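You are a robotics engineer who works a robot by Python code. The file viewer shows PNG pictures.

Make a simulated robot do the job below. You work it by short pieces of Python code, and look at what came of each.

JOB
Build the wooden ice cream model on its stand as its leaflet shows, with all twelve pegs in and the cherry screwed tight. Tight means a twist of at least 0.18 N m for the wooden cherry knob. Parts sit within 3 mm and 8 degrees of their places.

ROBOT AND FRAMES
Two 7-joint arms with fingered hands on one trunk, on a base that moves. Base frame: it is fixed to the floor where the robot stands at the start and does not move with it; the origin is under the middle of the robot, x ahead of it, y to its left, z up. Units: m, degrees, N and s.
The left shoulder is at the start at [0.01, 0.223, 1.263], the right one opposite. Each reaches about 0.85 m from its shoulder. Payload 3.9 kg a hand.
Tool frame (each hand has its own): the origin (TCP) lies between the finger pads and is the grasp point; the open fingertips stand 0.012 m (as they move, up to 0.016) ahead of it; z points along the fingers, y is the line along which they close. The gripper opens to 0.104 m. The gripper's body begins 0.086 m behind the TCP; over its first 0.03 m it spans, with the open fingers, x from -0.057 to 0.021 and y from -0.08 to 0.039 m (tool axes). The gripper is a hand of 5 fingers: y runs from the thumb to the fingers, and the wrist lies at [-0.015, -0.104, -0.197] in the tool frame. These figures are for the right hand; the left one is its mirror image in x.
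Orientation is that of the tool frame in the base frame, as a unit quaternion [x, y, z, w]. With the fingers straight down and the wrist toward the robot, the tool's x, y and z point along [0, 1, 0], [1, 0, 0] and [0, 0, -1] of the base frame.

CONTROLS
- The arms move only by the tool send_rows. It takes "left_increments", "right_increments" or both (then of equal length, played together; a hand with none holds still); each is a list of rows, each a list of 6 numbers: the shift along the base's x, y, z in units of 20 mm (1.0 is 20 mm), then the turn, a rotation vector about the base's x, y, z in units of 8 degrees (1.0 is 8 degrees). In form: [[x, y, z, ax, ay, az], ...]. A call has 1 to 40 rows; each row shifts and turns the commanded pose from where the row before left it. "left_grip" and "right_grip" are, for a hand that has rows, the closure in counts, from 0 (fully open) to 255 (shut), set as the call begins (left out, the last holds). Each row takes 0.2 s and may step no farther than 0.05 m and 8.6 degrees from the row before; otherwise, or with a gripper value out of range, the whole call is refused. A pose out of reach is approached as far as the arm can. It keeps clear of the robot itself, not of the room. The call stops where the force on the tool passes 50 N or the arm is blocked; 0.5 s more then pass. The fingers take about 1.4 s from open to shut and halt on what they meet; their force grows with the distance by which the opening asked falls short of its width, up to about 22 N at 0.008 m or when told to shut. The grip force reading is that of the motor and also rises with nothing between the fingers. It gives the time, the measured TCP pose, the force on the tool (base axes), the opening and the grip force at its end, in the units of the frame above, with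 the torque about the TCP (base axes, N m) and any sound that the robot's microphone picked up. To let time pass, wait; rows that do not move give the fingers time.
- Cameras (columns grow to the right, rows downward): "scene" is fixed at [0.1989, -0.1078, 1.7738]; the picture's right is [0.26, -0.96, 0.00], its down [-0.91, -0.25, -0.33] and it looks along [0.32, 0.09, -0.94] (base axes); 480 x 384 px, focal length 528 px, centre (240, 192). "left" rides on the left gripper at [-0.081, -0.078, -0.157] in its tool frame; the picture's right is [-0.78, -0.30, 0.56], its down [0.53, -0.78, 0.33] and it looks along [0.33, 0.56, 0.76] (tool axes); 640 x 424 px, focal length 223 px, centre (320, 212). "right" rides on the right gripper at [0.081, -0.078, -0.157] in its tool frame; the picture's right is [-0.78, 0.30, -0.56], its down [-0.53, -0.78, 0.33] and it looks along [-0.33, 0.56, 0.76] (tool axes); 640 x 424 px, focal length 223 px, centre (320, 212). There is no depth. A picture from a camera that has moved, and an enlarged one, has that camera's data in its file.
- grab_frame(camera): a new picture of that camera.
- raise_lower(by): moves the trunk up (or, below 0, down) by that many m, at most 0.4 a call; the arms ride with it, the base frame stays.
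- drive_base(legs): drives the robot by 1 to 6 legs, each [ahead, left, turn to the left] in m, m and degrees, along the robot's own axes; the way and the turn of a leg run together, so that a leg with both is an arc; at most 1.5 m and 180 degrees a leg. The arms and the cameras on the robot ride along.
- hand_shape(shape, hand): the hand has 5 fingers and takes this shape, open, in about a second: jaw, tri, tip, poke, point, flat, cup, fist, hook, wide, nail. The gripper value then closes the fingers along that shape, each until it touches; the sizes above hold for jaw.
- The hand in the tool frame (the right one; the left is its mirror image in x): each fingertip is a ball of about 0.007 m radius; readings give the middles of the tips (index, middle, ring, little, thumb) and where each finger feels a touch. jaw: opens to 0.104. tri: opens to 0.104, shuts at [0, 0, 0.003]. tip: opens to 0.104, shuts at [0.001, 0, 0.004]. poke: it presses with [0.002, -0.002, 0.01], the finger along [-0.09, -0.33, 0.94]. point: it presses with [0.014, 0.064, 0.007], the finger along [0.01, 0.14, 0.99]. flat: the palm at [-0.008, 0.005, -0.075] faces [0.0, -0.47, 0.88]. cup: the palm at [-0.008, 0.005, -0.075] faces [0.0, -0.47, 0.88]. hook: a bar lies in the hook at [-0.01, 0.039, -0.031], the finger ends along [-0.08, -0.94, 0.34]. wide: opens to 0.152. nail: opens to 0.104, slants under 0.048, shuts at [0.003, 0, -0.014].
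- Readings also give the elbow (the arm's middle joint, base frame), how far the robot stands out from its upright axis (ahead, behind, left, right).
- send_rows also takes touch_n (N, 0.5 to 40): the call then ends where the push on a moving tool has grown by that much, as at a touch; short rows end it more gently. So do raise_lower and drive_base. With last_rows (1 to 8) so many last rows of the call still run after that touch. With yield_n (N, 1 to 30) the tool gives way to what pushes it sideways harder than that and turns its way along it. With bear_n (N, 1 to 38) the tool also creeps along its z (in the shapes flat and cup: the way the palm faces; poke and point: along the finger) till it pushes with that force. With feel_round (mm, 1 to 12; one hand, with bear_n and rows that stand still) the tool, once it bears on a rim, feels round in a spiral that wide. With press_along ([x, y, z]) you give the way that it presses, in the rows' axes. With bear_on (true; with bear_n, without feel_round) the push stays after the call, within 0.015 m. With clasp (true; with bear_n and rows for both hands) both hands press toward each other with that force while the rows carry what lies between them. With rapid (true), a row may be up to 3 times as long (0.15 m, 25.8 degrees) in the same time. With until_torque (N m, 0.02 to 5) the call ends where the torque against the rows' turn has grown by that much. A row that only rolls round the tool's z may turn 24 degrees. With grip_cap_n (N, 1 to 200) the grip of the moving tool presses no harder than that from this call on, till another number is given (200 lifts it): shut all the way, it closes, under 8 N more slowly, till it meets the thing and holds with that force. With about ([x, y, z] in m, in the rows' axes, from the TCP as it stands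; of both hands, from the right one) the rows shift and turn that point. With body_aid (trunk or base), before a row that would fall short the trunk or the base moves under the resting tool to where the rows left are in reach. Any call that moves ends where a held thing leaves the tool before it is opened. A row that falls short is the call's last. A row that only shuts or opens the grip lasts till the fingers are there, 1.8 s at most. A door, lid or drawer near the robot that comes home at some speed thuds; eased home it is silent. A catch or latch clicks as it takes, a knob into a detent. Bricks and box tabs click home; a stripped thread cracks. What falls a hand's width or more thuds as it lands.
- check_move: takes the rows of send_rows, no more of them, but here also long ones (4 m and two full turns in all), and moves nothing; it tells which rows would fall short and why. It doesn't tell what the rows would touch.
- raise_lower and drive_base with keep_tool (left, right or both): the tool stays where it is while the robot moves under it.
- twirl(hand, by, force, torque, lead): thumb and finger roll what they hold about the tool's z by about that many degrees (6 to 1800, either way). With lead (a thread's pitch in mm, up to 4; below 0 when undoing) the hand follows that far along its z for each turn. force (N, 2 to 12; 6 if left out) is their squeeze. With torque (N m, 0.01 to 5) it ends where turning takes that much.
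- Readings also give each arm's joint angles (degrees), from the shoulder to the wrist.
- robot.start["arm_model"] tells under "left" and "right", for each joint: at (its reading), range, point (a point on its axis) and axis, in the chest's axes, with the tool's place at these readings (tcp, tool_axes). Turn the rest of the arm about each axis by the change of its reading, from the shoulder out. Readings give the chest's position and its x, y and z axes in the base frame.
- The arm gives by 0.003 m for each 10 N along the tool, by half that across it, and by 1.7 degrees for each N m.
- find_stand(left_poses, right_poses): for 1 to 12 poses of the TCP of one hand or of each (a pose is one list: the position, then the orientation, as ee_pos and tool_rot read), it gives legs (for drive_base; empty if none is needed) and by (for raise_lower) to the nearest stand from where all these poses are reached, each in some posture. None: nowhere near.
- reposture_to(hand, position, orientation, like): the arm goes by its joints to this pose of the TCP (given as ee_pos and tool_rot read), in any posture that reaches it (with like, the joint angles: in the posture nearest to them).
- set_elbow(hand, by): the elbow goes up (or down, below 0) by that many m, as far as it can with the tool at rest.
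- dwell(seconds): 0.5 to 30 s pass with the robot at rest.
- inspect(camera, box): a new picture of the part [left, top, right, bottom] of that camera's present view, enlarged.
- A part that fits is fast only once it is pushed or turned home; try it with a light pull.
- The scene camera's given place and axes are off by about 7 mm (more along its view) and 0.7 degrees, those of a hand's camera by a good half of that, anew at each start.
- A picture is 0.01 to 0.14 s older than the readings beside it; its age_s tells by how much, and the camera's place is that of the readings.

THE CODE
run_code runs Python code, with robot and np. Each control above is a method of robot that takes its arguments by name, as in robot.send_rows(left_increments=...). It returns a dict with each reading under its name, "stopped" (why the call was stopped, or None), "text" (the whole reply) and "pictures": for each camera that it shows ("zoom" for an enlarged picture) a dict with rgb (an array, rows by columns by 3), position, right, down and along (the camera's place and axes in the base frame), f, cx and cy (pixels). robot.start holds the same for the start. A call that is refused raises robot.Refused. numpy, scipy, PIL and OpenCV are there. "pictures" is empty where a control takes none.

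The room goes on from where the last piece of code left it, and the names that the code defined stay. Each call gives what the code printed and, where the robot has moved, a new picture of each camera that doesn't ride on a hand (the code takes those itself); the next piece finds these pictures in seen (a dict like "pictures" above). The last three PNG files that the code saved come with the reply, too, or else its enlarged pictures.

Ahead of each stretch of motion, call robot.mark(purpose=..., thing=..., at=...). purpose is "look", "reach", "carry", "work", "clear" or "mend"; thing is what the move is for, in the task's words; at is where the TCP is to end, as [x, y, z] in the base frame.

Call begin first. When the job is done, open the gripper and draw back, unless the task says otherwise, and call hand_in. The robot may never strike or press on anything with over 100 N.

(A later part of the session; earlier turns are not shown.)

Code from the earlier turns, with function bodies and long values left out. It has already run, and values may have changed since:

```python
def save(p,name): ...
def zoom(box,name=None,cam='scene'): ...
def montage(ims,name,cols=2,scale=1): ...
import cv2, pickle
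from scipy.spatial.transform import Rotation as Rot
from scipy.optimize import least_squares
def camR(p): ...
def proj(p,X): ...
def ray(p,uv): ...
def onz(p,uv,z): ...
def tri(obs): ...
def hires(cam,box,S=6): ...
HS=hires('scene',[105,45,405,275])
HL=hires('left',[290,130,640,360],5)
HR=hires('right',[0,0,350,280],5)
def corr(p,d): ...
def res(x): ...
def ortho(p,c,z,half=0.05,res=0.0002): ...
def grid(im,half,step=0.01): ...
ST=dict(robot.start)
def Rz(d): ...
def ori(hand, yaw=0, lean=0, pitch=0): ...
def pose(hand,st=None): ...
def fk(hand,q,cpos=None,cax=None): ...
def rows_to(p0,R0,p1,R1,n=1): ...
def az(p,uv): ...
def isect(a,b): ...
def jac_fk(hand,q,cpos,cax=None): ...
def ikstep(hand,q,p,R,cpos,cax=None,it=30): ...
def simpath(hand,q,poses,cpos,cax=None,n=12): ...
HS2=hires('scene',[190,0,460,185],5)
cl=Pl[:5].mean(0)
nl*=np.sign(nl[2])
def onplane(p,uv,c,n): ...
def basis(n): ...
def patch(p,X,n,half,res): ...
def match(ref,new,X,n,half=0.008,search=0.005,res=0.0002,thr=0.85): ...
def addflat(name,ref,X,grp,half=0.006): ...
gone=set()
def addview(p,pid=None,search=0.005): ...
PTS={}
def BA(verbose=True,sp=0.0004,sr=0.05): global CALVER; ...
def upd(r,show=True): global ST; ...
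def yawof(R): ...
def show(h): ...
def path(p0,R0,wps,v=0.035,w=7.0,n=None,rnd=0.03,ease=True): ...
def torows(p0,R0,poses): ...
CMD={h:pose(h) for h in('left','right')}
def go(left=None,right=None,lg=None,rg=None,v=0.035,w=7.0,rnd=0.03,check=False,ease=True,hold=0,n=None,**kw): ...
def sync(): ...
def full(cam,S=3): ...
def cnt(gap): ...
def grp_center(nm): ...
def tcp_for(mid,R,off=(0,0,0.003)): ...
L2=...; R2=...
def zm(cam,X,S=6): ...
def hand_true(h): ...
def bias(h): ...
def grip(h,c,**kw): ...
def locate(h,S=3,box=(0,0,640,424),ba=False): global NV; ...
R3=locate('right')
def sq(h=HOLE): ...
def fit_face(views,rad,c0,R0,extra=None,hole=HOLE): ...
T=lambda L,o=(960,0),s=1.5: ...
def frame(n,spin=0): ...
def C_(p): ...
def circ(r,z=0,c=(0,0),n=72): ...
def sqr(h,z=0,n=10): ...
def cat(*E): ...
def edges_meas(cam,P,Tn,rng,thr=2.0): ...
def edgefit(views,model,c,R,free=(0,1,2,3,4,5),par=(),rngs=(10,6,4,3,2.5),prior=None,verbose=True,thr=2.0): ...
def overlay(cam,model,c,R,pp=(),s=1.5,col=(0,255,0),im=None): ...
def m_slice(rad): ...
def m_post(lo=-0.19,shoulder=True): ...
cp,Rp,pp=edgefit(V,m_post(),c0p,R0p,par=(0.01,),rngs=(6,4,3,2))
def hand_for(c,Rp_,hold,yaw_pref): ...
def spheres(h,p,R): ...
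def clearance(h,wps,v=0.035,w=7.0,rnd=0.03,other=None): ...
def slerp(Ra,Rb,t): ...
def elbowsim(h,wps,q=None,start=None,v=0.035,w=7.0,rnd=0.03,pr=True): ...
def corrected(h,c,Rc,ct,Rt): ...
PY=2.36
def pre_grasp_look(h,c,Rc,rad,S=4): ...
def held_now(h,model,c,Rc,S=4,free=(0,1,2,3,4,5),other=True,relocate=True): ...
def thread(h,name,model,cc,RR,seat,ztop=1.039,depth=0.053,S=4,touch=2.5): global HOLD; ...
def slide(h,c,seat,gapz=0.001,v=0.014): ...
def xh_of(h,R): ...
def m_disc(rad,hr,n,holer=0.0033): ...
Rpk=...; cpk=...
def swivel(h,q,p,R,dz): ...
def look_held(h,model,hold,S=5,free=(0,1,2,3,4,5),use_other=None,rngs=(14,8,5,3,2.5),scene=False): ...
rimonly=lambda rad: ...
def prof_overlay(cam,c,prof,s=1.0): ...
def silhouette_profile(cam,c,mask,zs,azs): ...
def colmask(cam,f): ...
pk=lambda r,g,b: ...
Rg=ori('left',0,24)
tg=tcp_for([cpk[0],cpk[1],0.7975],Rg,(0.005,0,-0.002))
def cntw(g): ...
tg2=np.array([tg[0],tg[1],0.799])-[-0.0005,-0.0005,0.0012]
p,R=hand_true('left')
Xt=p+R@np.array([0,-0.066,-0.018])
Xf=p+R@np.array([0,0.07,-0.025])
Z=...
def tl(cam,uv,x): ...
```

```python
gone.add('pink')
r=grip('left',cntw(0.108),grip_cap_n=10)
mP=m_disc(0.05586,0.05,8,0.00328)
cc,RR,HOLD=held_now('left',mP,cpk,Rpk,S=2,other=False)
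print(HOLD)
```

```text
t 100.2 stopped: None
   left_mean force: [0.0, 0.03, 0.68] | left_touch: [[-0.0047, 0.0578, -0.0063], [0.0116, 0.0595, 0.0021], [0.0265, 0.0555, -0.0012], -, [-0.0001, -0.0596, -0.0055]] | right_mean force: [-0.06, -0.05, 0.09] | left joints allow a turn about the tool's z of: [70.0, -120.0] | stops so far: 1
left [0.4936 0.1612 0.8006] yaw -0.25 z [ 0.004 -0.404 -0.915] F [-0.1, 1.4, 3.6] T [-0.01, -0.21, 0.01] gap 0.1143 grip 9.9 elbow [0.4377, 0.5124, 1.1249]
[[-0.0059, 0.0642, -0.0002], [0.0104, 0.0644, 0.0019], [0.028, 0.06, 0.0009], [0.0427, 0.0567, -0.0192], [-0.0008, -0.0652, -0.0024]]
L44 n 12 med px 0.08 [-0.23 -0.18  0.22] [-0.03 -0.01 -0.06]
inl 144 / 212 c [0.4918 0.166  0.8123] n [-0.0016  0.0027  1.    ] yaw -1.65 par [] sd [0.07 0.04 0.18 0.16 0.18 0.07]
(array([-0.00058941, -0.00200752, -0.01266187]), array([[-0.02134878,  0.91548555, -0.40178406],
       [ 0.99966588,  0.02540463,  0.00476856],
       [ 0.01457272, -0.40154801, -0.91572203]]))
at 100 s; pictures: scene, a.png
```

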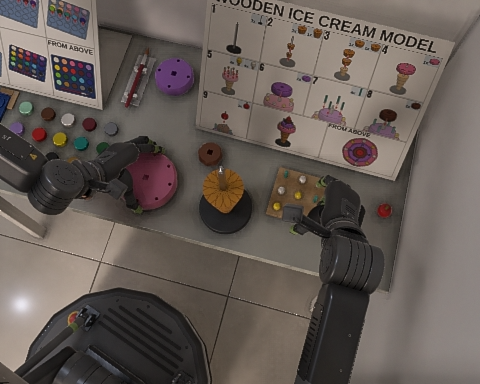

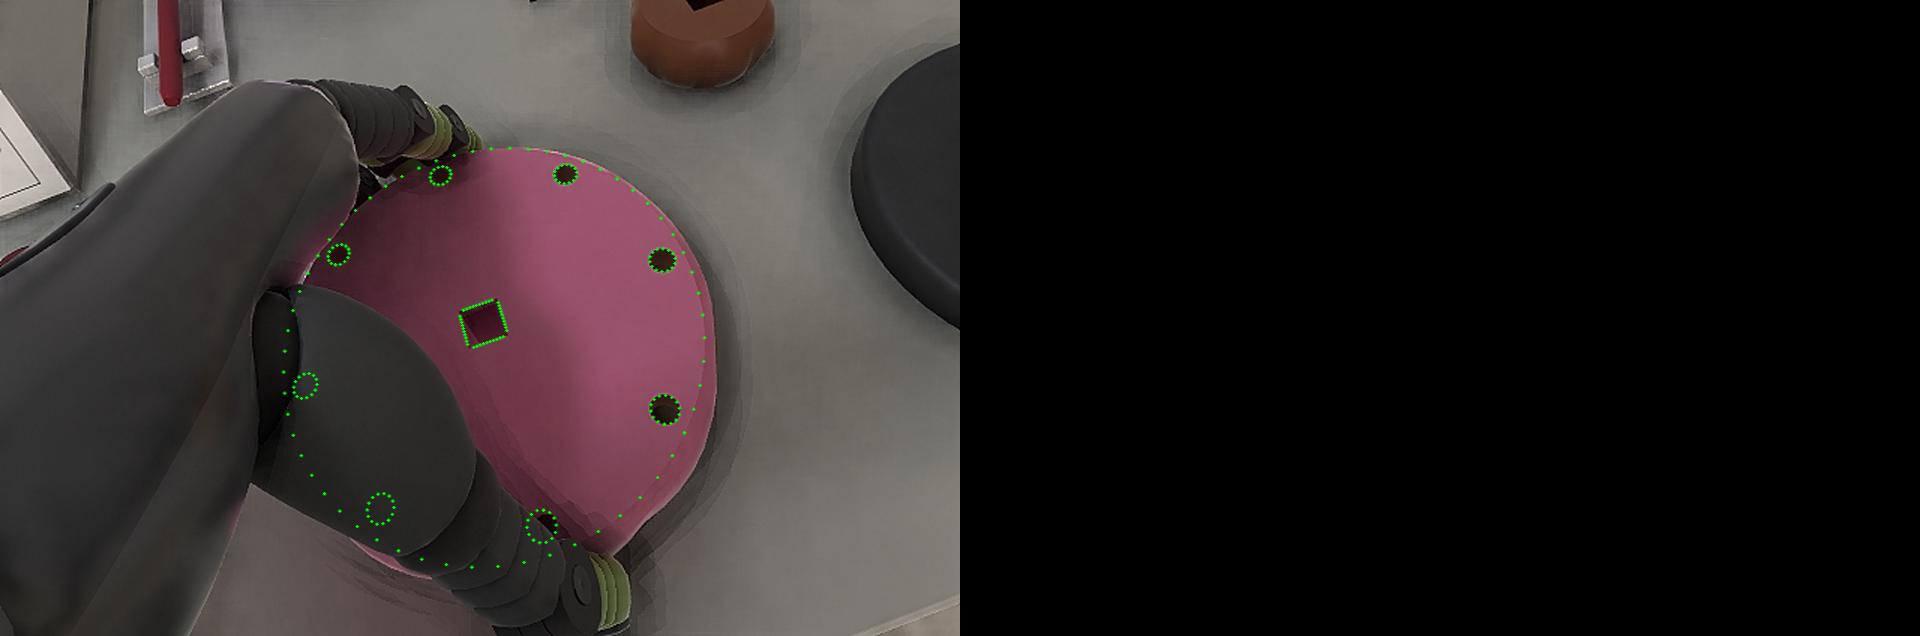

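```python
ph,Rh=hand_for([cp[0],cp[1],1.047],Rz(PY),HOLD,0)
robot.mark(purpose='carry',thing='pink scoop',at=ph.tolist())
p0,R0c=CMD['left']
r=go(left=[(p0+[0,0,0.02],R0c)],v=0.008,hold=3)
cc,RR,HOLD2=look_held('left',mP,HOLD,S=2)
```

```text
t 101.9 stopped: None
   left_mean force: [-0.05, -0.55, -2.65] | left_touch: [[-0.0053, 0.0573, -0.0048], [0.011, 0.0578, 0.0017], [0.0259, 0.0552, 0.0003], -, [0.0004, -0.0601, -0.0055]] | right_mean force: [0.07, -0.39, 0.09] | left joints allow a turn about the tool's z of: [70.0, -110.0] | stops so far: 1
left [0.4927 0.1606 0.8196] yaw -0.16 z [-0.001 -0.401 -0.916] F [1.1, 0.3, -3.0] T [-0.04, -0.03, 0.03] gap 0.1133 grip 10.1 elbow [0.4424, 0.5177, 1.1378]
   off [-0.8 -0.9  1.8] [ 0.33 -0.03 -0.16]
L45 n 17 med px 0.08 [-0.12  0.48  0.36] [-0.03  0.02 -0.07]
bias [-1.02 -0.66  1.22] [ 0.29  0.   -0.1 ]
inl 140 / 212 c [0.4911 0.1657 0.8298] n [-0.0053 -0.0175  0.9998] yaw -2.35 par [] sd [0.06 0.04 0.16 0.17 0.18 0.07]
slip mm [0.73 0.64 0.84] deg [-0.2   1.03  0.96]
at 102 s; pictures: scene, a.png
```

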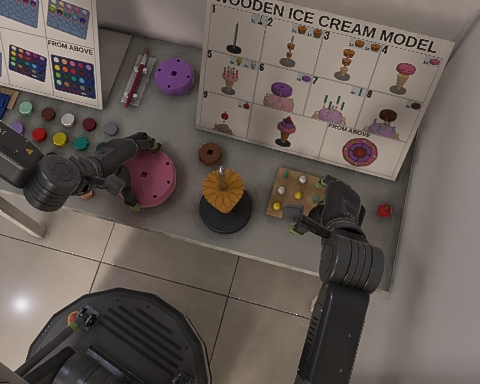

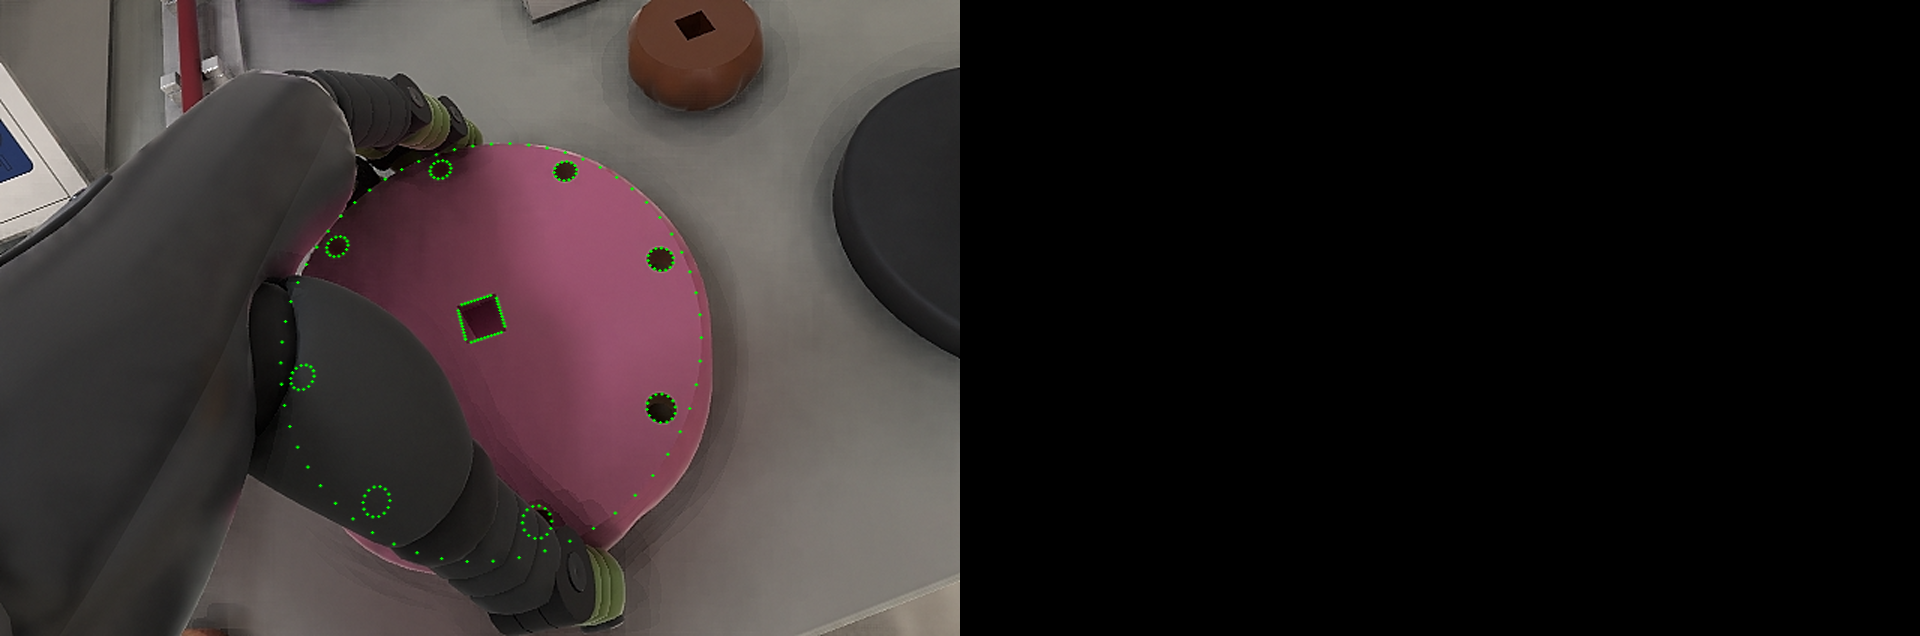

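```python
HOLD=HOLD2
ph,Rh=hand_for([cp[0],cp[1],1.047],Rz(PY),HOLD,0); ph=ph-[0,0,0.001]
p0,R0c=CMD['left']
wps=[(ph+[0.008,0.135,-0.06],slerp(R0c,Rh,0.7)),(ph+[0.004,0.085,0.012],Rh),(ph+[0,0.0,0.006],Rh),(ph,Rh)]
m=clearance('left',wps,rnd=0.02)
r=go(left=wps,rnd=0.02,v=0.025,hold=1)
cc,RR,HOLD=look_held('left',mP,HOLD,S=2,scene=True)
```

```text
left {'model': (0.043, 12, 21), 'wall': (0.29, 0, 21), 'table': (0.048, 12, 0), 'leaf': (0.116, 11, 0), 'other': (0.084, 12, 20)}
t 105.7 stopped: None
   left_touch: [[-0.0042, 0.057, -0.0038], [0.0113, 0.0584, 0.0021], [0.0264, 0.053, 0.0006], -, [0.0008, -0.0606, -0.0059]] | left joints allow a turn about the tool's z of: [330.0, -70.0] | stops so far: 1
left [ 0.4802 -0.0049  1.0372] yaw 4.48 z [ 0.026 -0.413 -0.911] F [0.7, -0.3, -2.8] T [-0.02, -0.03, -0.02] gap 0.115 grip 10.9 elbow [0.4704, 0.3658, 1.2415]
   off [-0.7 -0.2  1.9] [ 0.29  0.11 -0.13]
L46 n 56 med px 0.03 [ 0.57  0.09 -0.25] [ 0.09  0.07 -0.02]
bias [-0.83 -1.07  2.  ] [ 0.2   0.04 -0.17]
inl 285 / 424 c [ 4.7730e-01 -4.0000e-04  1.0477e+00] n [0.0102 0.0118 0.9999] yaw 2.49 par [] sd [0.04 0.02 0.11 0.1  0.09 0.04]
slip mm [ 0.6  -1.04  0.06] deg [ 0.44 -0.83 -0.52]
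at 106 s; pictures: scene, a.png
```

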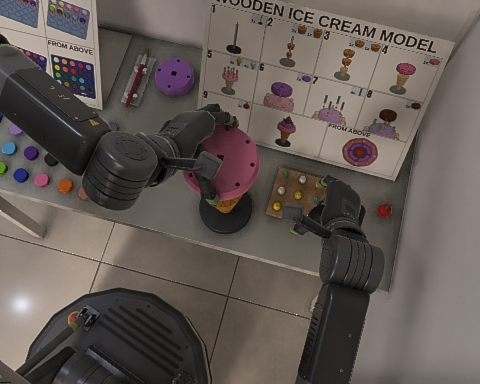

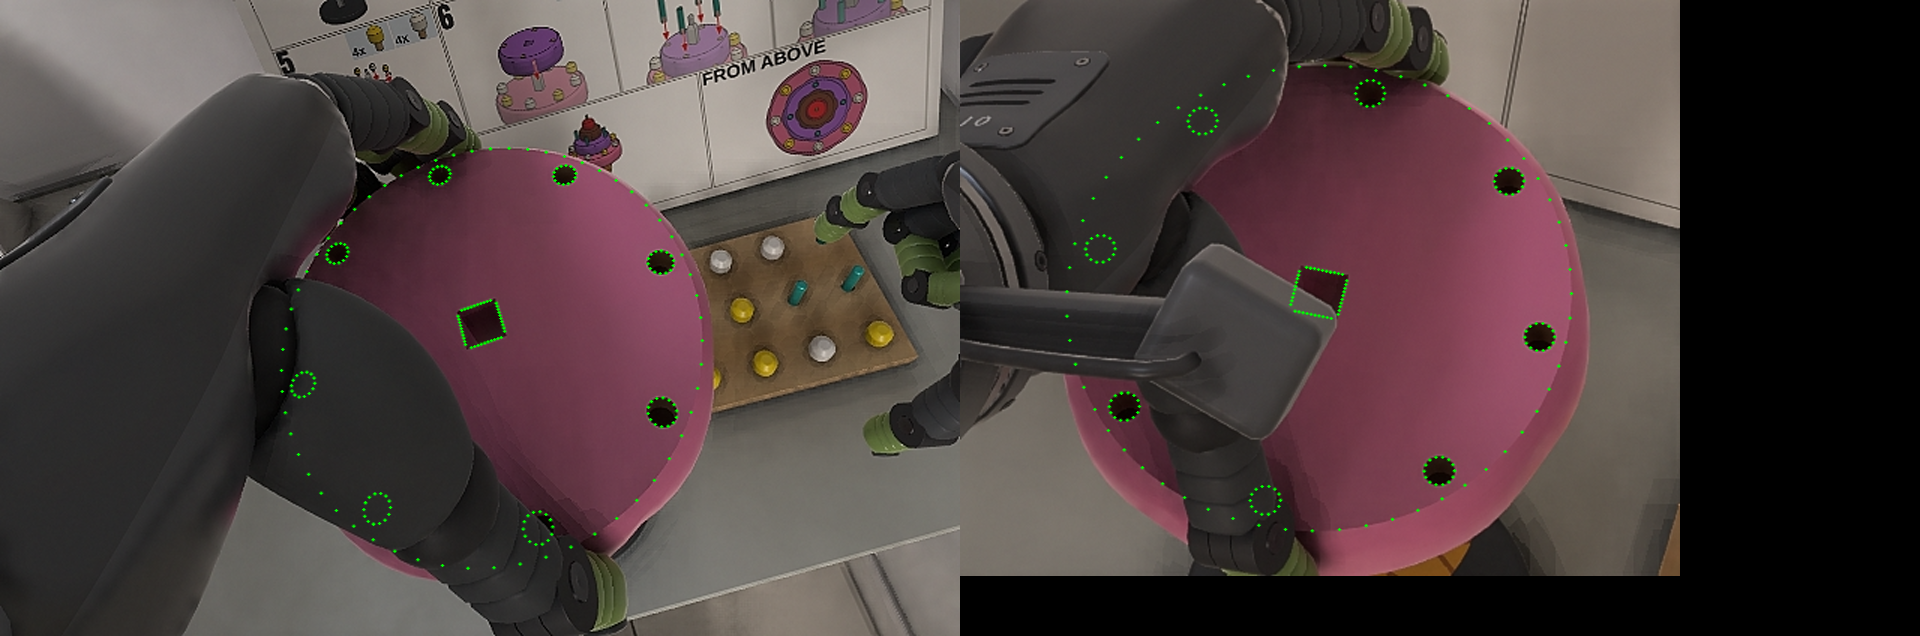

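```python
def m_holes(rad,hr,n,holer=0.00328):
    return lambda cam,c,R,pp: cat(circ(rad,n=60),*[circ(holer,c=(hr*np.cos(2*np.pi*k/n),hr*np.sin(2*np.pi*k/n)),n=14) for k in range(n)])
mPh=m_holes(0.05586,0.05,8)
ok,cc,RR=thread('left','pink scoop',mPh,cc,RR,0.940,ztop=1.043,depth=0.058,S=2,touch=3)
print(ok)
if ok:
    p1,Rr=CMD['left']
    r=go(left=[(p1+[0,0,0.9405-cc[2]],Rr)],v=0.005,ease=False,touch_n=3.5,hold=1)
    cc,RR,HOLD=look_held('left',mPh,HOLD,S=2,scene=True)
```

```text
t 109.4 stopped: None
   left_touch: [[-0.0048, 0.057, -0.0043], [0.011, 0.0581, 0.0021], [0.026, 0.0556, -0.0004], -, [0.0019, -0.0607, -0.0057]] | left joints allow a turn about the tool's z of: [360.0, -80.0] | stops so far: 1
left [ 0.4823 -0.0047  0.9732] yaw 4.28 z [ 0.034 -0.403 -0.915] F [-0.3, -0.1, -1.8] T [-0.01, 0.02, 0.01] gap 0.1153 grip 10.4 elbow [0.4663, 0.3625, 1.2101]
   off [-0.6 -0.8  0.6] [ 0.23  0.09 -0.2 ]
L47 n 63 med px 0.04 [-0.04 -1.56  1.13] [ 0.05 -0.01  0.05]
bias [ 1.43 -1.18  0.57] [ 0.25  0.04 -0.24]
inl 109 / 172 c [4.795e-01 7.000e-04 9.839e-01] n [-4.0e-04 -1.1e-03  1.0e+00] yaw 1.83 par [] sd [0.07 0.04 0.22 0.16 0.22 0.06]
slip mm [ 0.53 -1.93 -0.61] deg [0.16 0.02 0.43]
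True
t 111.6 stopped: None
   left_touch: [[-0.0045, 0.057, -0.0036], [0.0111, 0.0581, 0.002], [0.0253, 0.054, 0.0007], -, [0.0007, -0.0606, -0.0067]] | left joints allow a turn about the tool's z of: [360.0, -90.0] | stops so far: 1
left [ 0.4829 -0.0041  0.9302] yaw 4.28 z [ 0.034 -0.403 -0.915] F [-1.3, -1.5, -2.6] T [0.0, 0.0, 0.03] gap 0.1158 grip 9.5 elbow [0.4598, 0.3599, 1.1829]
   off [-0.  -0.2  1. ] [ 0.23  0.09 -0.2 ]
L48 n 57 med px 0.04 [-0.12  0.12 -1.03] [ 0.06  0.04 -0.01]
bias [-0.52 -0.3   1.9 ] [ 0.18  0.05 -0.22]
inl 210 / 344 c [4.796e-01 9.000e-04 9.408e-01] n [ 2.1e-03 -3.0e-04  1.0e+00] yaw 2.09 par [] sd [0.05 0.03 0.14 0.12 0.12 0.04]
slip mm [-0.46  2.01  1.29] deg [ 0.03  0.03 -0.28]
at 112 s; pictures: scene, a.png
```

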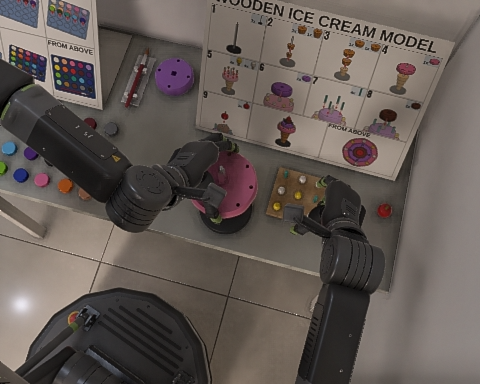

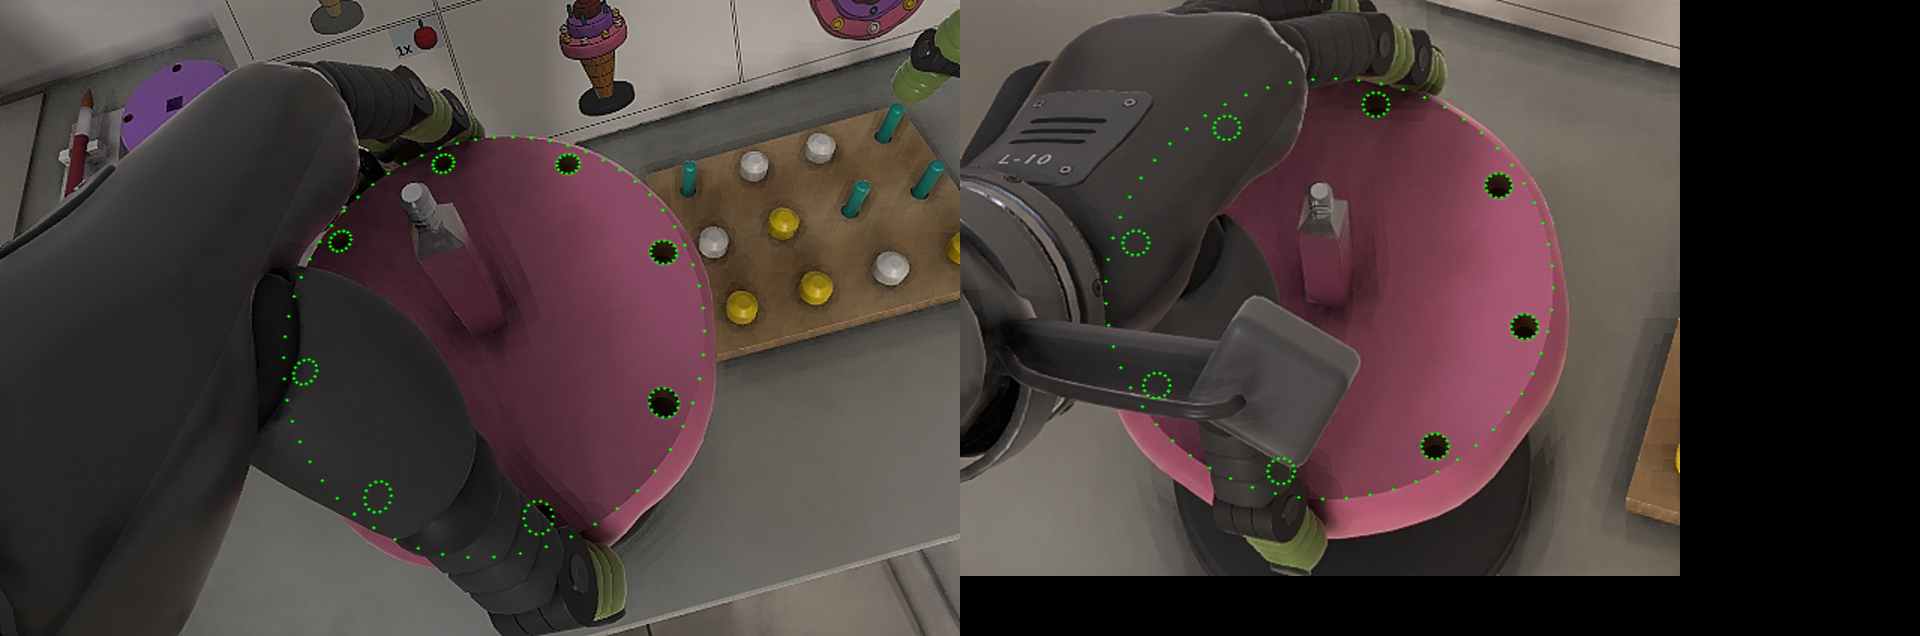

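```python
RB0=locate('right')
zb1=C_(zm('right',(0.52,-0.115,0.80),6)); zb2=C_(zm('right',(0.555,-0.115,0.80),6))
cS2=C_(HS2)
ic=onplane(cS2,((243-190)*5,62*5),cl,nl)
zi=C_(zm('right',onplane(C_(HS),(850,110),cl,nl),6)); zj=C_(zm('right',onplane(C_(HS),(1533,283),cl,nl),6))
def flat(cam,X,half=0.025,res=0.00008):
    a=np.array([0,-1,0.]); a-=nl*(a@nl); a/=np.linalg.norm(a); b=np.cross(a,nl); b*=-np.sign(b[2])
    g=np.arange(-half,half,res); P=X+g[None,:,None]*a+g[:,None,None]*b
    uv=(proj(cam,P.reshape(-1,3))-0.5).astype(np.float32); n=len(g)
    return cv2.remap(cam['rgb'],uv[:,0].reshape(n,n),uv[:,1].reshape(n,n),cv2.INTER_CUBIC)
montage([cv2.resize(zb1['rgb'],None,fx=1.5,fy=1.5),cv2.resize(zb2['rgb'],None,fx=1.5,fy=1.5),flat(zi,onplane(C_(HS),(850,110),cl,nl),0.03,0.0001),flat(zj,onplane(C_(HS),(1533,283),cl,nl),0.03,0.0001)],'a.png',2)
```

```text
R49 n 55 med px 0.03 [-0.15  0.64  0.61] [-0.01 -0.03  0.05]
at 112 s; pictures: a.png
```

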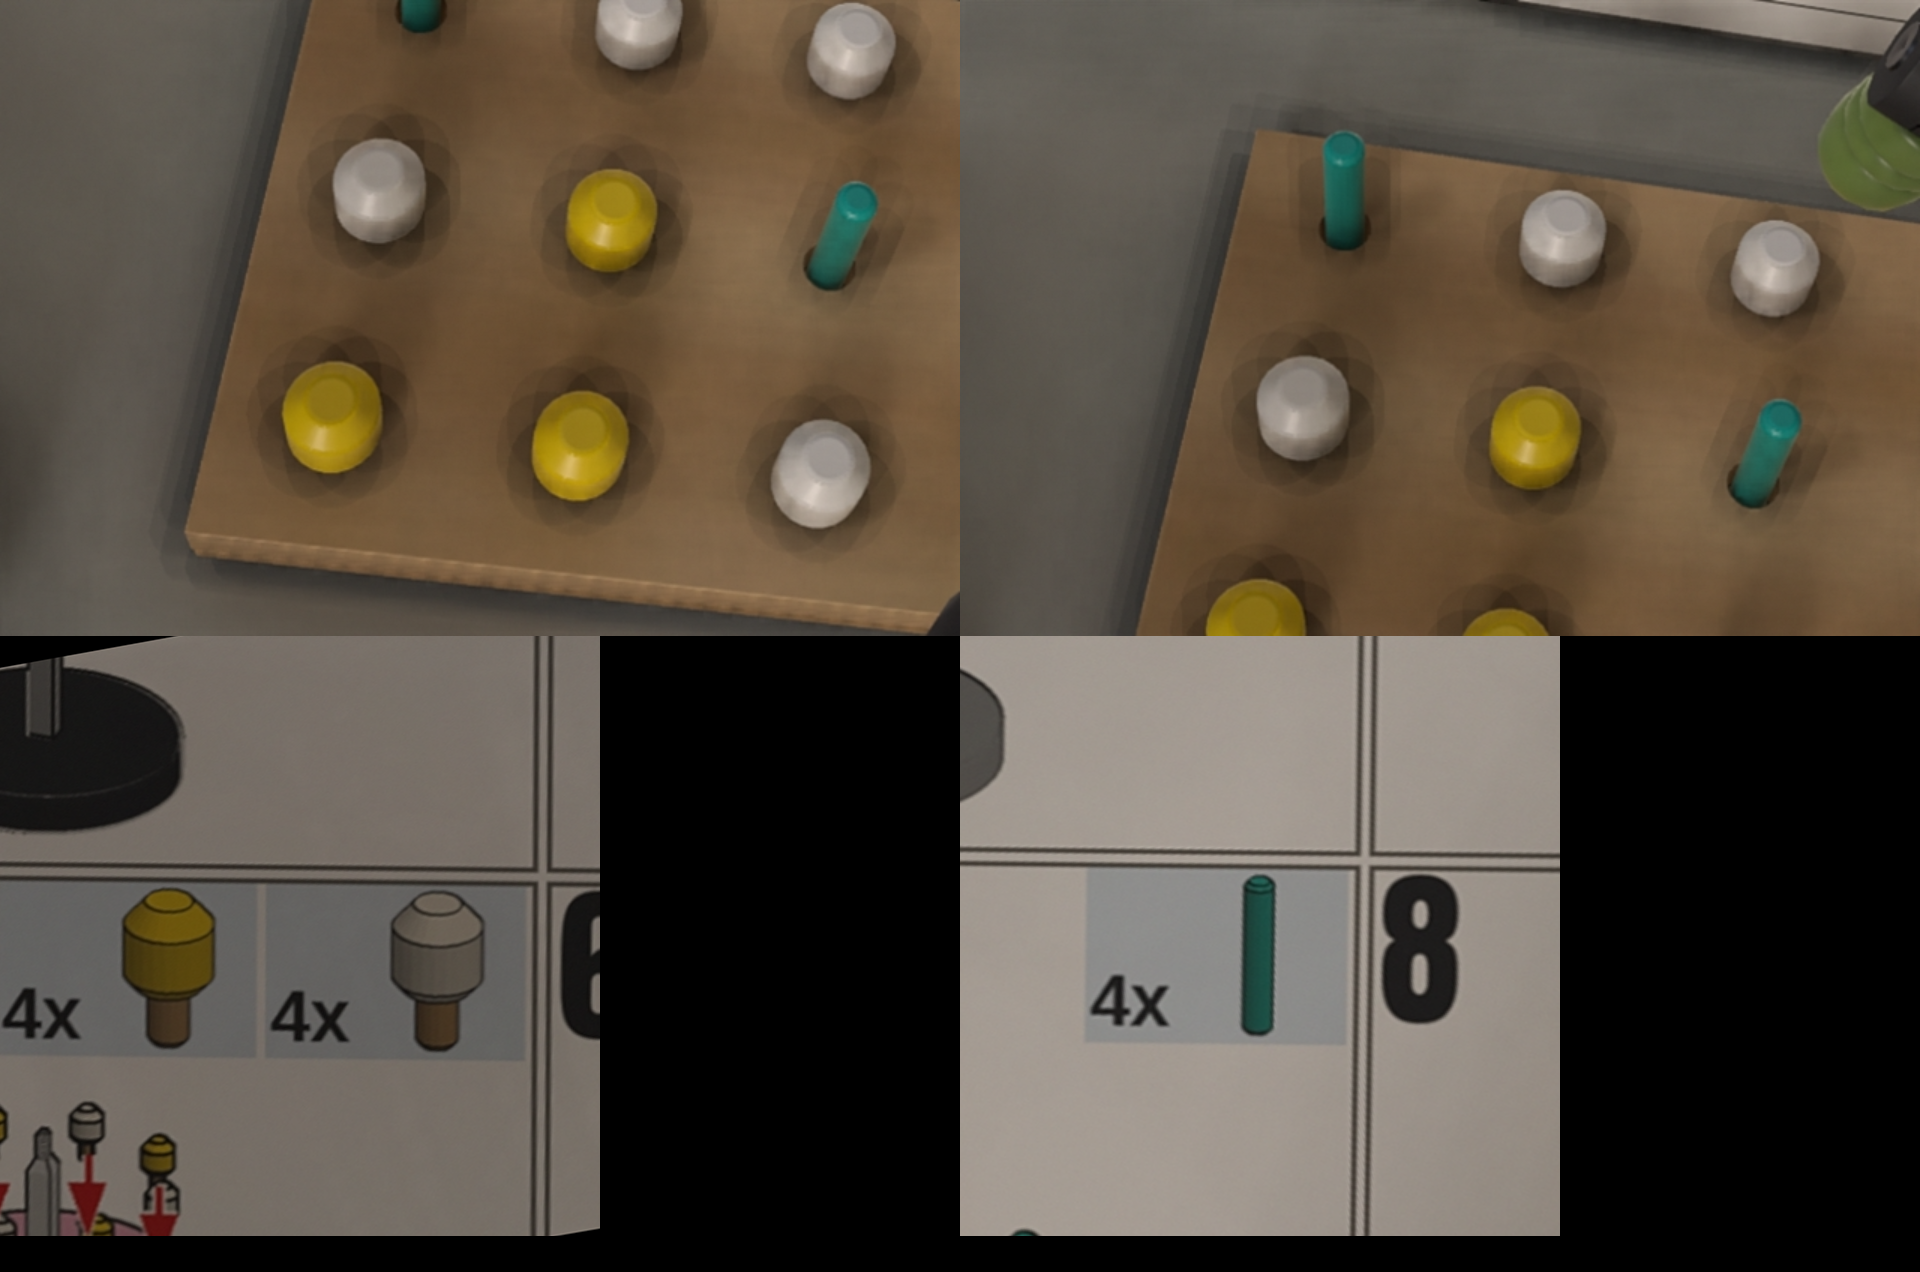

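```python
def rev_model(prof_fn,creases=(0,),occl=None,step=0.0007):
    """surface of revolution, profile from top to bottom [(r,z)]; returns chooser"""
    def choose(cam,c,R,pp):
        pr=np.array(prof_fn(pp)); v=R.T@(cam['position']-c); sel=[]; n=len(pr)
        def facing(i,a):  # face between ring i and i+1; -1 top cap, n-1 bottom cap
            if i<0: return v[2]-pr[0,1]>0
            if i>=n-1: return v[2]-pr[-1,1]<0
            dr,dz=pr[i+1]-pr[i]; nr,nz=-dz,dr
            return nr*(v[0]*np.cos(a)+v[1]*np.sin(a)-pr[i,0])+nz*(v[2]-pr[i,1])>0
        az=np.arctan2(v[1],v[0]); vh=np.hypot(v[0],v[1])
        for i in range(n):
            m=max(12,int(2*np.pi*pr[i,0]/step))
            conv=True
            if 0<i<n-1:
                a_,b_=pr[i]-pr[i-1],pr[i+1]-pr[i]; conv=a_[0]*b_[1]-a_[1]*b_[0]<=0
            for a in np.arange(m)*2*np.pi/m:
                f0,f1=facing(i-1,a),facing(i,a)
                if conv and (f0!=f1 or (i in creases and f0 and f1)): sel.append((i,0.,a,0))
            if i<n-1:
                dr,dz=pr[i+1]-pr[i]; nr,nz=-dz,dr
                if abs(nr)>1e-6:
                    k=(pr[i,0]-nz*(v[2]-pr[i,1])/nr)/vh
                    if abs(k)<1:
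                        m=max(1,int(np.hypot(dr,dz)/step))
                        for sg in(1,-1):
                            for t in (np.arange(m)+.5)/m: sel.append((i,t,az+sg*np.arccos(k),1))
        S=np.array(sel)
        def g(pp,S):
            pr=np.array(prof_fn(pp)); i=S[:,0].astype(int); j=np.minimum(i+1,n-1); q=pr[i]+(pr[j]-pr[i])*S[:,1:2]; a=S[:,2]; d=pr[j]-pr[i]
            P=np.c_[q[:,0]*np.cos(a),q[:,0]*np.sin(a),q[:,1]]
            Tn=np.where(S[:,3:4]>0,np.c_[d[:,0]*np.cos(a),d[:,0]*np.sin(a),d[:,1]],np.c_[-np.sin(a),np.cos(a),0*a]); return P,Tn/np.linalg.norm(Tn,axis=1)[:,None]
        P,_=g(pp,S); keep=np.ones(len(P),bool)
        d=v-P; d/=np.linalg.norm(d,axis=1)[:,None]
        for t in np.arange(0.0005,0.03,0.0005):
            Q=P+d*t; keep&=~(np.hypot(Q[:,0],Q[:,1])<np.interp(-Q[:,2],-pr[:,1],pr[:,0],left=0,right=0)-0.00012)
        if occl: keep&=~occl(cam,c+P@R.T)
        S=S[keep]
        return lambda pp:g(pp,S)
    return choose
def efit(views,choose,c,R,free=(0,1,2,3,4),par=(),rngs=(8,5,3,2.5),prior=None,verbose=True,thr=2.0,pivot=(0,0,0)):
    free=list(free); x=np.r_[np.zeros(len(free)),par]; c=np.array(c,float); nf=len(free); pv=np.array(pivot,float)
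    def un(x):
        d=np.zeros(6); d[free]=x[:nf]; R2=Rot.from_rotvec(d[3:]).as_matrix()@R; return c+d[:3]+R@pv-R2@pv,R2,x[nf:]
    for rng in rngs:
        cc,RR,pp=un(x); M=[]
        for cam in views:
            g=choose(cam,cc,RR,pp); P,Tn=g(pp)
            if len(P): M.append((cam,g)+edges_meas(cam,cc+P@RR.T,Tn@RR.T,rng,thr))
        def f(x):
            cc,RR,pp=un(x); r=[((proj(cam,cc+g(pp)[0]@RR.T)-Q)*n).sum(1)[ok] for cam,g,Q,n,ok in M]
            if prior: r.append(np.array(prior(cc,RR,pp)))
            return np.concatenate(r)
        s=least_squares(f,x,loss='cauchy',f_scale=max(0.5,rng/5),x_scale=[1e-3 if k<3 else 0.03 for k in free]+[1e-3]*len(par)); x=s.x
    cc,RR,pp=un(x); global LASTFIT
    per=[]; k=0
    for m in M: per.append((int((np.abs(s.fun[k:k+m[4].sum()])<1).sum()),len(m[4]))); k+=m[4].sum()
    sd=np.sqrt(np.diag(np.linalg.pinv(s.jac.T@s.jac)))*0.5; LASTFIT=dict(per=per,sd=sd)
    if verbose: print('inl',per,'c',cc.round(4),'n',RR[:,2].round(3),'par',np.round(np.array(pp)*1e3,2),'sd',np.round([v*1e3 if k<3 else np.degrees(v) for v,k in zip(sd,free)],2))
    return cc,RR,pp
def ov(cam,choose,c,R,pp=(),s=2,half=None,im=None):
    im=overlay(cam,lambda cam,c,R,pp:choose(cam,c,R,pp)(pp),c,R,pp,s=s,im=im,col=(255,0,255))
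    if half:
        u=(proj(cam,c+R@[0,0,-0.011])[0]*s).astype(int); im=cv2.copyMakeBorder(im,half,half,half,half,cv2.BORDER_CONSTANT); u=np.clip(u,0,None); im=im[u[1]:u[1]+2*half,u[0]:u[0]+2*half]
    return im
# board grid
Bc=np.array([PTS[k] for k in('T1','T2','T3','T4')]); print(Bc.round(4))
ey=(Bc[1]-Bc[0])/3; ex=Bc[3]-Bc[1]
GRID={(i,j):Bc[0]+ex*i+ey*j for i in range(3) for j in range(4)}
COL={(0,0):'t',(0,1):'w',(0,2):'w',(0,3):'t',(1,0):'w',(1,1):'y',(1,2):'t',(1,3):'t',(2,0):'y',(2,1):'y',(2,2):'w',(2,3):'y'}
headp=lambda pp:[(pp[0],0),(pp[1],-pp[2]),(pp[1],-pp[3]),(0.0036,-pp[3]-0.003)]
VB=[zb1,C_(HS),C_(HL),C_(HR),C_(R2),C_(L2),C_(R3)]
ims=[]
for k in [(1,1),(2,1),(2,0)]:
    c,R_,pp=efit(VB,rev_model(headp),[*GRID[k][:2],0.8075],np.eye(3),free=(0,1,2),par=(0.0034,0.0063,0.0035,0.0105),rngs=(6,4,3,2))
    if k==(1,1): ims=[ov(v,rev_model(headp),c,R_,pp,s=4,half=200) for v in VB]
montage(ims,'a.png',4)
print('board top',PTS['B2'],PTS['B3'])
```

```text
[[ 0.5723 -0.0978  0.8177]
 [ 0.5696 -0.1996  0.8177]
 [ 0.5368 -0.1648  0.8177]
 [ 0.5359 -0.1988  0.8177]]
inl [(103, 106), (104, 106), (104, 106), (92, 106), (94, 106), (99, 113), (105, 116)] c [ 0.5376 -0.131   0.807 ] n [0. 0. 1.] par [ 3.02  6.46  3.59 11.33] sd [0.02 0.01 0.06]
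inl [(101, 106), (104, 106), (106, 106), (100, 106), (96, 106), (68, 114), (94, 106)] c [ 0.5037 -0.1301  0.8067] n [0. 0. 1.] par [ 2.97  6.48  3.34 11.08] sd [0.02 0.01 0.08]
inl [(98, 108), (102, 108), (94, 108), (95, 108), (93, 108), (100, 114), (106, 117)] c [ 0.5046 -0.0962  0.8076] n [0. 0. 1.] par [ 3.21  6.48  4.25 12.13] sd [0.02 0.01 0.06]
board top [ 0.58523799 -0.21685138  0.79236363] [ 0.48926999 -0.07911514  0.79288174]
at 112 s; pictures: a.png
```

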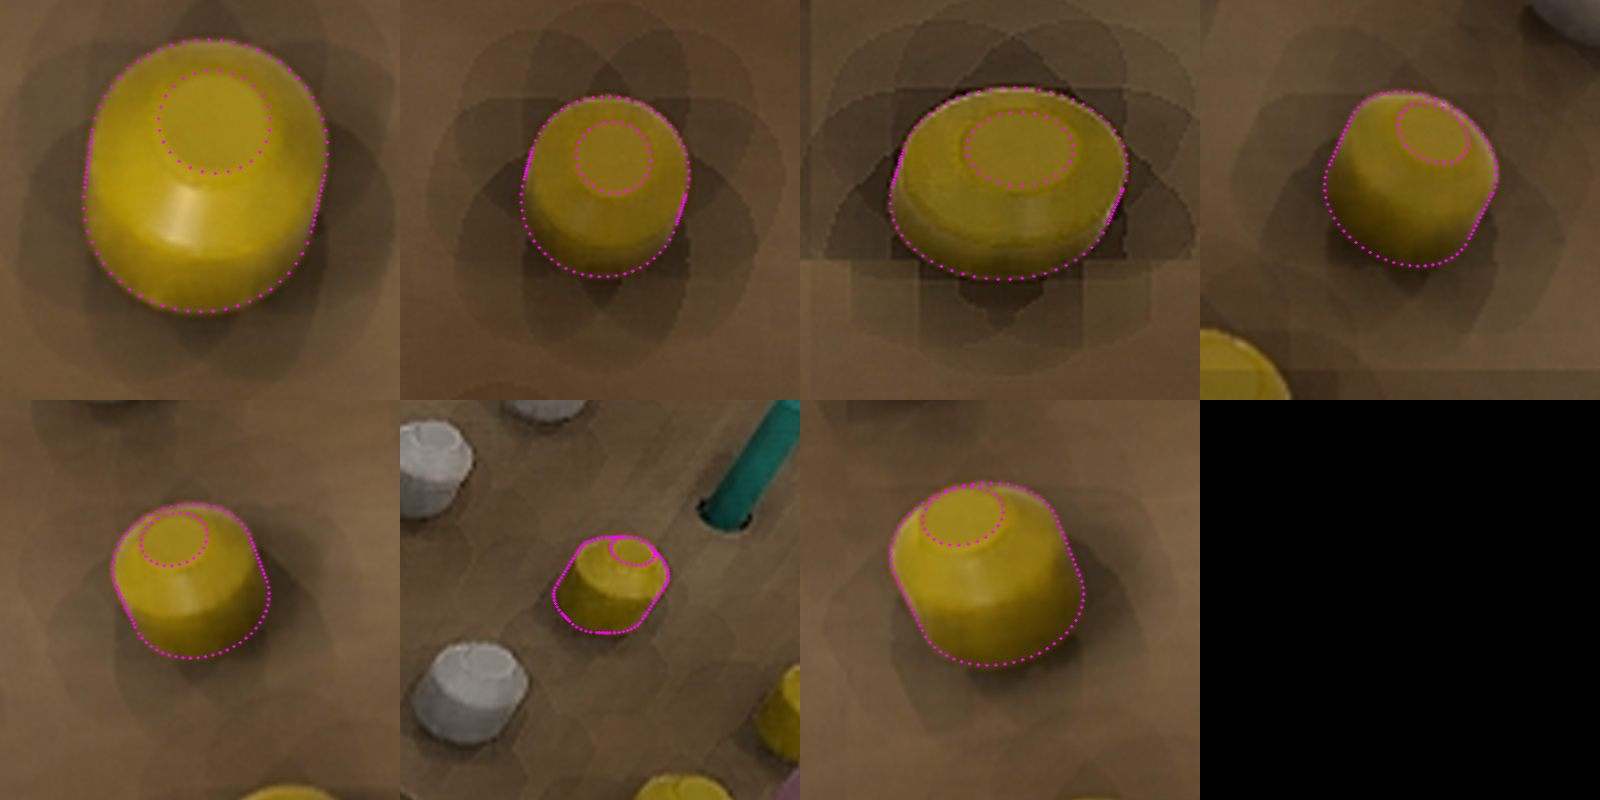

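```python
HEAD=[(0.00305,0),(0.0065,-0.0036),(0.0065,-0.0113),(0.0036,-0.0145)]
PEG={}
for k,col in COL.items():
    if col!='t':
        c,_,_=efit([C_(HS),C_(HL),C_(HR),C_(R2),C_(R3),C_(RB0)],rev_model(lambda pp:HEAD),[*GRID[k][:2],0.807],np.eye(3),free=(0,1,2),rngs=(6,4,3,2)); PEG[k]=c
    else: PEG[k]=GRID[k]
cpos=np.array(ST['chest position'])
MODEL=[(0.78,0.797,0.053),(0.78,1.006,0.007),(0.8,0.908,0.036),(0.908,0.954,0.061)]
def hole_xy(phi,r=0.05,c=None,yaw=2.1): return (cp[:2] if c is None else c[:2])+r*np.array([np.cos(np.radians(phi+yaw)),np.sin(np.radians(phi+yaw))])
PLAN=[((2,2),270,30,15),((2,1),315,38,30),((0,2),0,30,55),((1,1),45,38,90),((1,0),180,40,-15),((2,3),225,22,0),((2,0),135,42,-55),((0,1),90,30,-100)]
q0=np.array(ST['right_joint angles']); print(q0,ST['right_elbow'])
for dz in (0,-0.04):
    q,e=swivel('right',q0,*CMD['right'],dz); st=CMD['right']; print('dz',dz,e.round(3))
    for k,phi,y1,y2 in PLAN:
        a=np.r_[PEG[k][:2],0.8045]; b=np.r_[hole_xy(phi),0.952]; Ra,Rb=ori('right',y1),ori('right',y2)
        for nm,w in (('pick',[(a+[0,0,0.15],Ra),(a,Ra)]),('put',[(a+[0,0,0.17],Ra),(b+[0,0,0.075],Rb),(b,Rb)])):
            ys=[]
            for p_,R_ in path(*st,w):
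                q,e,pts=ikstep('right',q,p_,R_,cpos,ST['chest axes']); ys.append((pts[3,1],e))
            st=w[-1]; print(k,phi,nm,'min elbow y %.3f err %.4f'%(min(y for y,e in ys),max(e for y,e in ys)),q.round(0),pts[3].round(2))
```

```text
inl [(85, 107), (85, 107), (86, 107), (91, 107), (110, 120), (93, 107)] c [ 0.5716 -0.1319  0.8069] n [0. 0. 1.] par [] sd [0.03 0.01 0.05]
inl [(91, 107), (84, 107), (89, 107), (93, 107), (102, 118), (96, 107)] c [ 0.5707 -0.1658  0.8068] n [0. 0. 1.] par [] sd [0.03 0.01 0.05]
inl [(84, 107), (87, 107), (85, 107), (83, 107), (97, 117), (96, 107)] c [ 0.5385 -0.0971  0.8069] n [0. 0. 1.] par [] sd [0.02 0.01 0.05]
inl [(106, 107), (105, 107), (91, 107), (95, 107), (95, 107), (97, 107)] c [ 0.5377 -0.131   0.807 ] n [0. 0. 1.] par [] sd [0.02 0.01 0.05]
inl [(105, 107), (107, 107), (98, 107), (95, 107), (89, 107), (96, 107)] c [ 0.5046 -0.0962  0.8069] n [0. 0. 1.] par [] sd [0.02 0.01 0.04]
inl [(105, 107), (107, 107), (99, 107), (96, 107), (91, 107), (104, 107)] c [ 0.5037 -0.1301  0.8069] n [0. 0. 1.] par [] sd [0.02 0.01 0.04]
inl [(89, 107), (93, 107), (83, 107), (96, 107), (93, 107), (99, 107)] c [ 0.5029 -0.1641  0.8068] n [0. 0. 1.] par [] sd [0.02 0.01 0.05]
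inl [(107, 107), (100, 107), (98, 107), (92, 107), (92, 107), (16, 107)] c [ 0.502  -0.198   0.8068] n [0. 0. 1.] par [] sd [0.02 0.02 0.05]
[ 21.4  36.1 -18.4  93.3  52.6 -60.6  21.1] [0.0647, -0.2022, 1.0215]
dz 0 [ 0.066 -0.201  1.021]
(2, 2) 270 pick min elbow y -0.232 err 0.0000 [ 32.  32. -33.  70.  66. -57. -41.] [ 0.12 -0.2   1.03]
(2, 2) 270 put min elbow y -0.235 err 0.0000 [ 35.  35. -38. 109.  43. -76.  12.] [ 0.12 -0.21  1.05]
(2, 1) 315 pick min elbow y -0.232 err 0.0000 [ 35.  32. -39.  70.  70. -57. -46.] [ 0.13 -0.2   1.04]
(2, 1) 315 put min elbow y -0.234 err 0.0001 [ 43.  31. -42.  97.  55. -72.  -6.] [ 0.16 -0.2   1.06]
(0, 2) 0 pick min elbow y -0.214 err 0.0000 [ 46.  23. -39.  47.  70. -54. -50.] [ 0.2  -0.17  1.06]
(0, 2) 0 put min elbow y -0.216 err 0.0001 [ 49.  25. -45.  85.  70. -75. -34.] [ 0.2  -0.18  1.08]
(1, 1) 45 pick min elbow y -0.218 err 0.0001 [ 40.  27. -40.  60.  71. -57. -50.] [ 0.17 -0.18  1.05]
(1, 1) 45 put min elbow y -0.222 err 0.0001 [ 55.  18. -49.  72.  83. -89. -67.] [ 0.24 -0.15  1.09]
(1, 0) 180 pick min elbow y -0.210 err 0.0000 [ 40.  26. -42.  63.  69. -57. -46.] [ 0.17 -0.17  1.04]
(1, 0) 180 put min elbow y -0.226 err 0.0000 [ 34.  31. -50. 124.  18. -96.  55.] [ 0.13 -0.19  1.03]
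(2, 3) 225 pick min elbow y -0.264 err 0.0001 [ 37.  39. -45.  68.  72. -47. -32.] [ 0.12 -0.23  1.06]
(2, 3) 225 put min elbow y -0.269 err 0.0000 [ 40.  42. -52. 120.  34. -78.  42.] [ 0.11 -0.24  1.08]
(2, 0) 135 pick min elbow y -0.257 err 0.0000 [ 42.  35. -56.  72.  78. -50. -42.] [ 0.14 -0.21  1.07]
(2, 0) 135 put min elbow y -0.259 err 0.0001 [  73.   21.  -94.  112.   42. -109.  125.] [ 0.27 -0.17  1.17]
(0, 1) 90 pick min elbow y -0.266 err 0.0001 [ 65.  31. -94.  53. 108. -32. -41.] [ 0.22 -0.21  1.14]
(0, 1) 90 put min elbow y -0.262 err 0.0001 [  85.    4. -104.   82.   75. -110.  161.] [ 0.32 -0.09  1.23]
dz -0.04 [ 0.086 -0.137  0.982]
(2, 2) 270 pick min elbow y -0.192 err 0.0000 [ 28.  25. -18.  70.  56. -65. -47.] [ 0.12 -0.16  1.01]
(2, 2) 270 put min elbow y -0.195 err 0.0000 [ 28.  24. -24. 109.  36. -85.   1.] [ 0.13 -0.15  1.  ]
(2, 1) 315 pick min elbow y -0.191 err 0.0000 [ 30.  25. -23.  70.  59. -66. -50.] [ 0.13 -0.16  1.01]
(2, 1) 315 put min elbow y -0.195 err 0.0001 [ 36.  22. -28.  97.  47. -81. -14.] [ 0.16 -0.16  1.03]
(0, 2) 0 pick min elbow y -0.182 err 0.0000 [ 43.  19. -24.  47.  59. -60. -53.] [ 0.2  -0.15  1.05]
(0, 2) 0 put min elbow y -0.185 err 0.0001 [ 43.  18. -32.  85.  61. -84. -38.] [ 0.2  -0.14  1.05]
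(1, 1) 45 pick min elbow y -0.183 err 0.0001 [ 36.  21. -26.  60.  60. -64. -53.] [ 0.17 -0.15  1.03]
(1, 1) 45 put min elbow y -0.188 err 0.0001 [ 50.  13. -38.  72.  74. -96. -68.] [ 0.24 -0.12  1.07]
(1, 0) 180 pick min elbow y -0.175 err 0.0000 [ 35.  20. -28.  63.  59. -64. -51.] [ 0.17 -0.14  1.02]
(1, 0) 180 put min elbow y -0.182 err 0.0000 [ 24.  21. -37. 124.  10. -99.  41.] [ 0.11 -0.13  0.99]
(2, 3) 225 pick min elbow y -0.229 err 0.0001 [ 31.  32. -27.  68.  61. -56. -37.] [ 0.11 -0.19  1.03]
(2, 3) 225 put min elbow y -0.234 err 0.0000 [ 28.  33. -36. 120.  28. -85.  30.] [ 0.1  -0.19  1.02]
(2, 0) 135 pick min elbow y -0.222 err 0.0000 [ 34.  30. -39.  72.  68. -59. -46.] [ 0.14 -0.19  1.03]
(2, 0) 135 put min elbow y -0.226 err 0.0001 [  73.   21.  -94.  112.   42. -109.  125.] [ 0.27 -0.17  1.17]
(0, 1) 90 pick min elbow y -0.266 err 0.0001 [ 65.  31. -94.  53. 108. -32. -41.] [ 0.22 -0.21  1.14]
(0, 1) 90 put min elbow y -0.262 err 0.0001 [  85.    4. -104.   82.   75. -110.  161.] [ 0.32 -0.09  1.23]
at 112 s; pictures: none, as the robot has not moved
```

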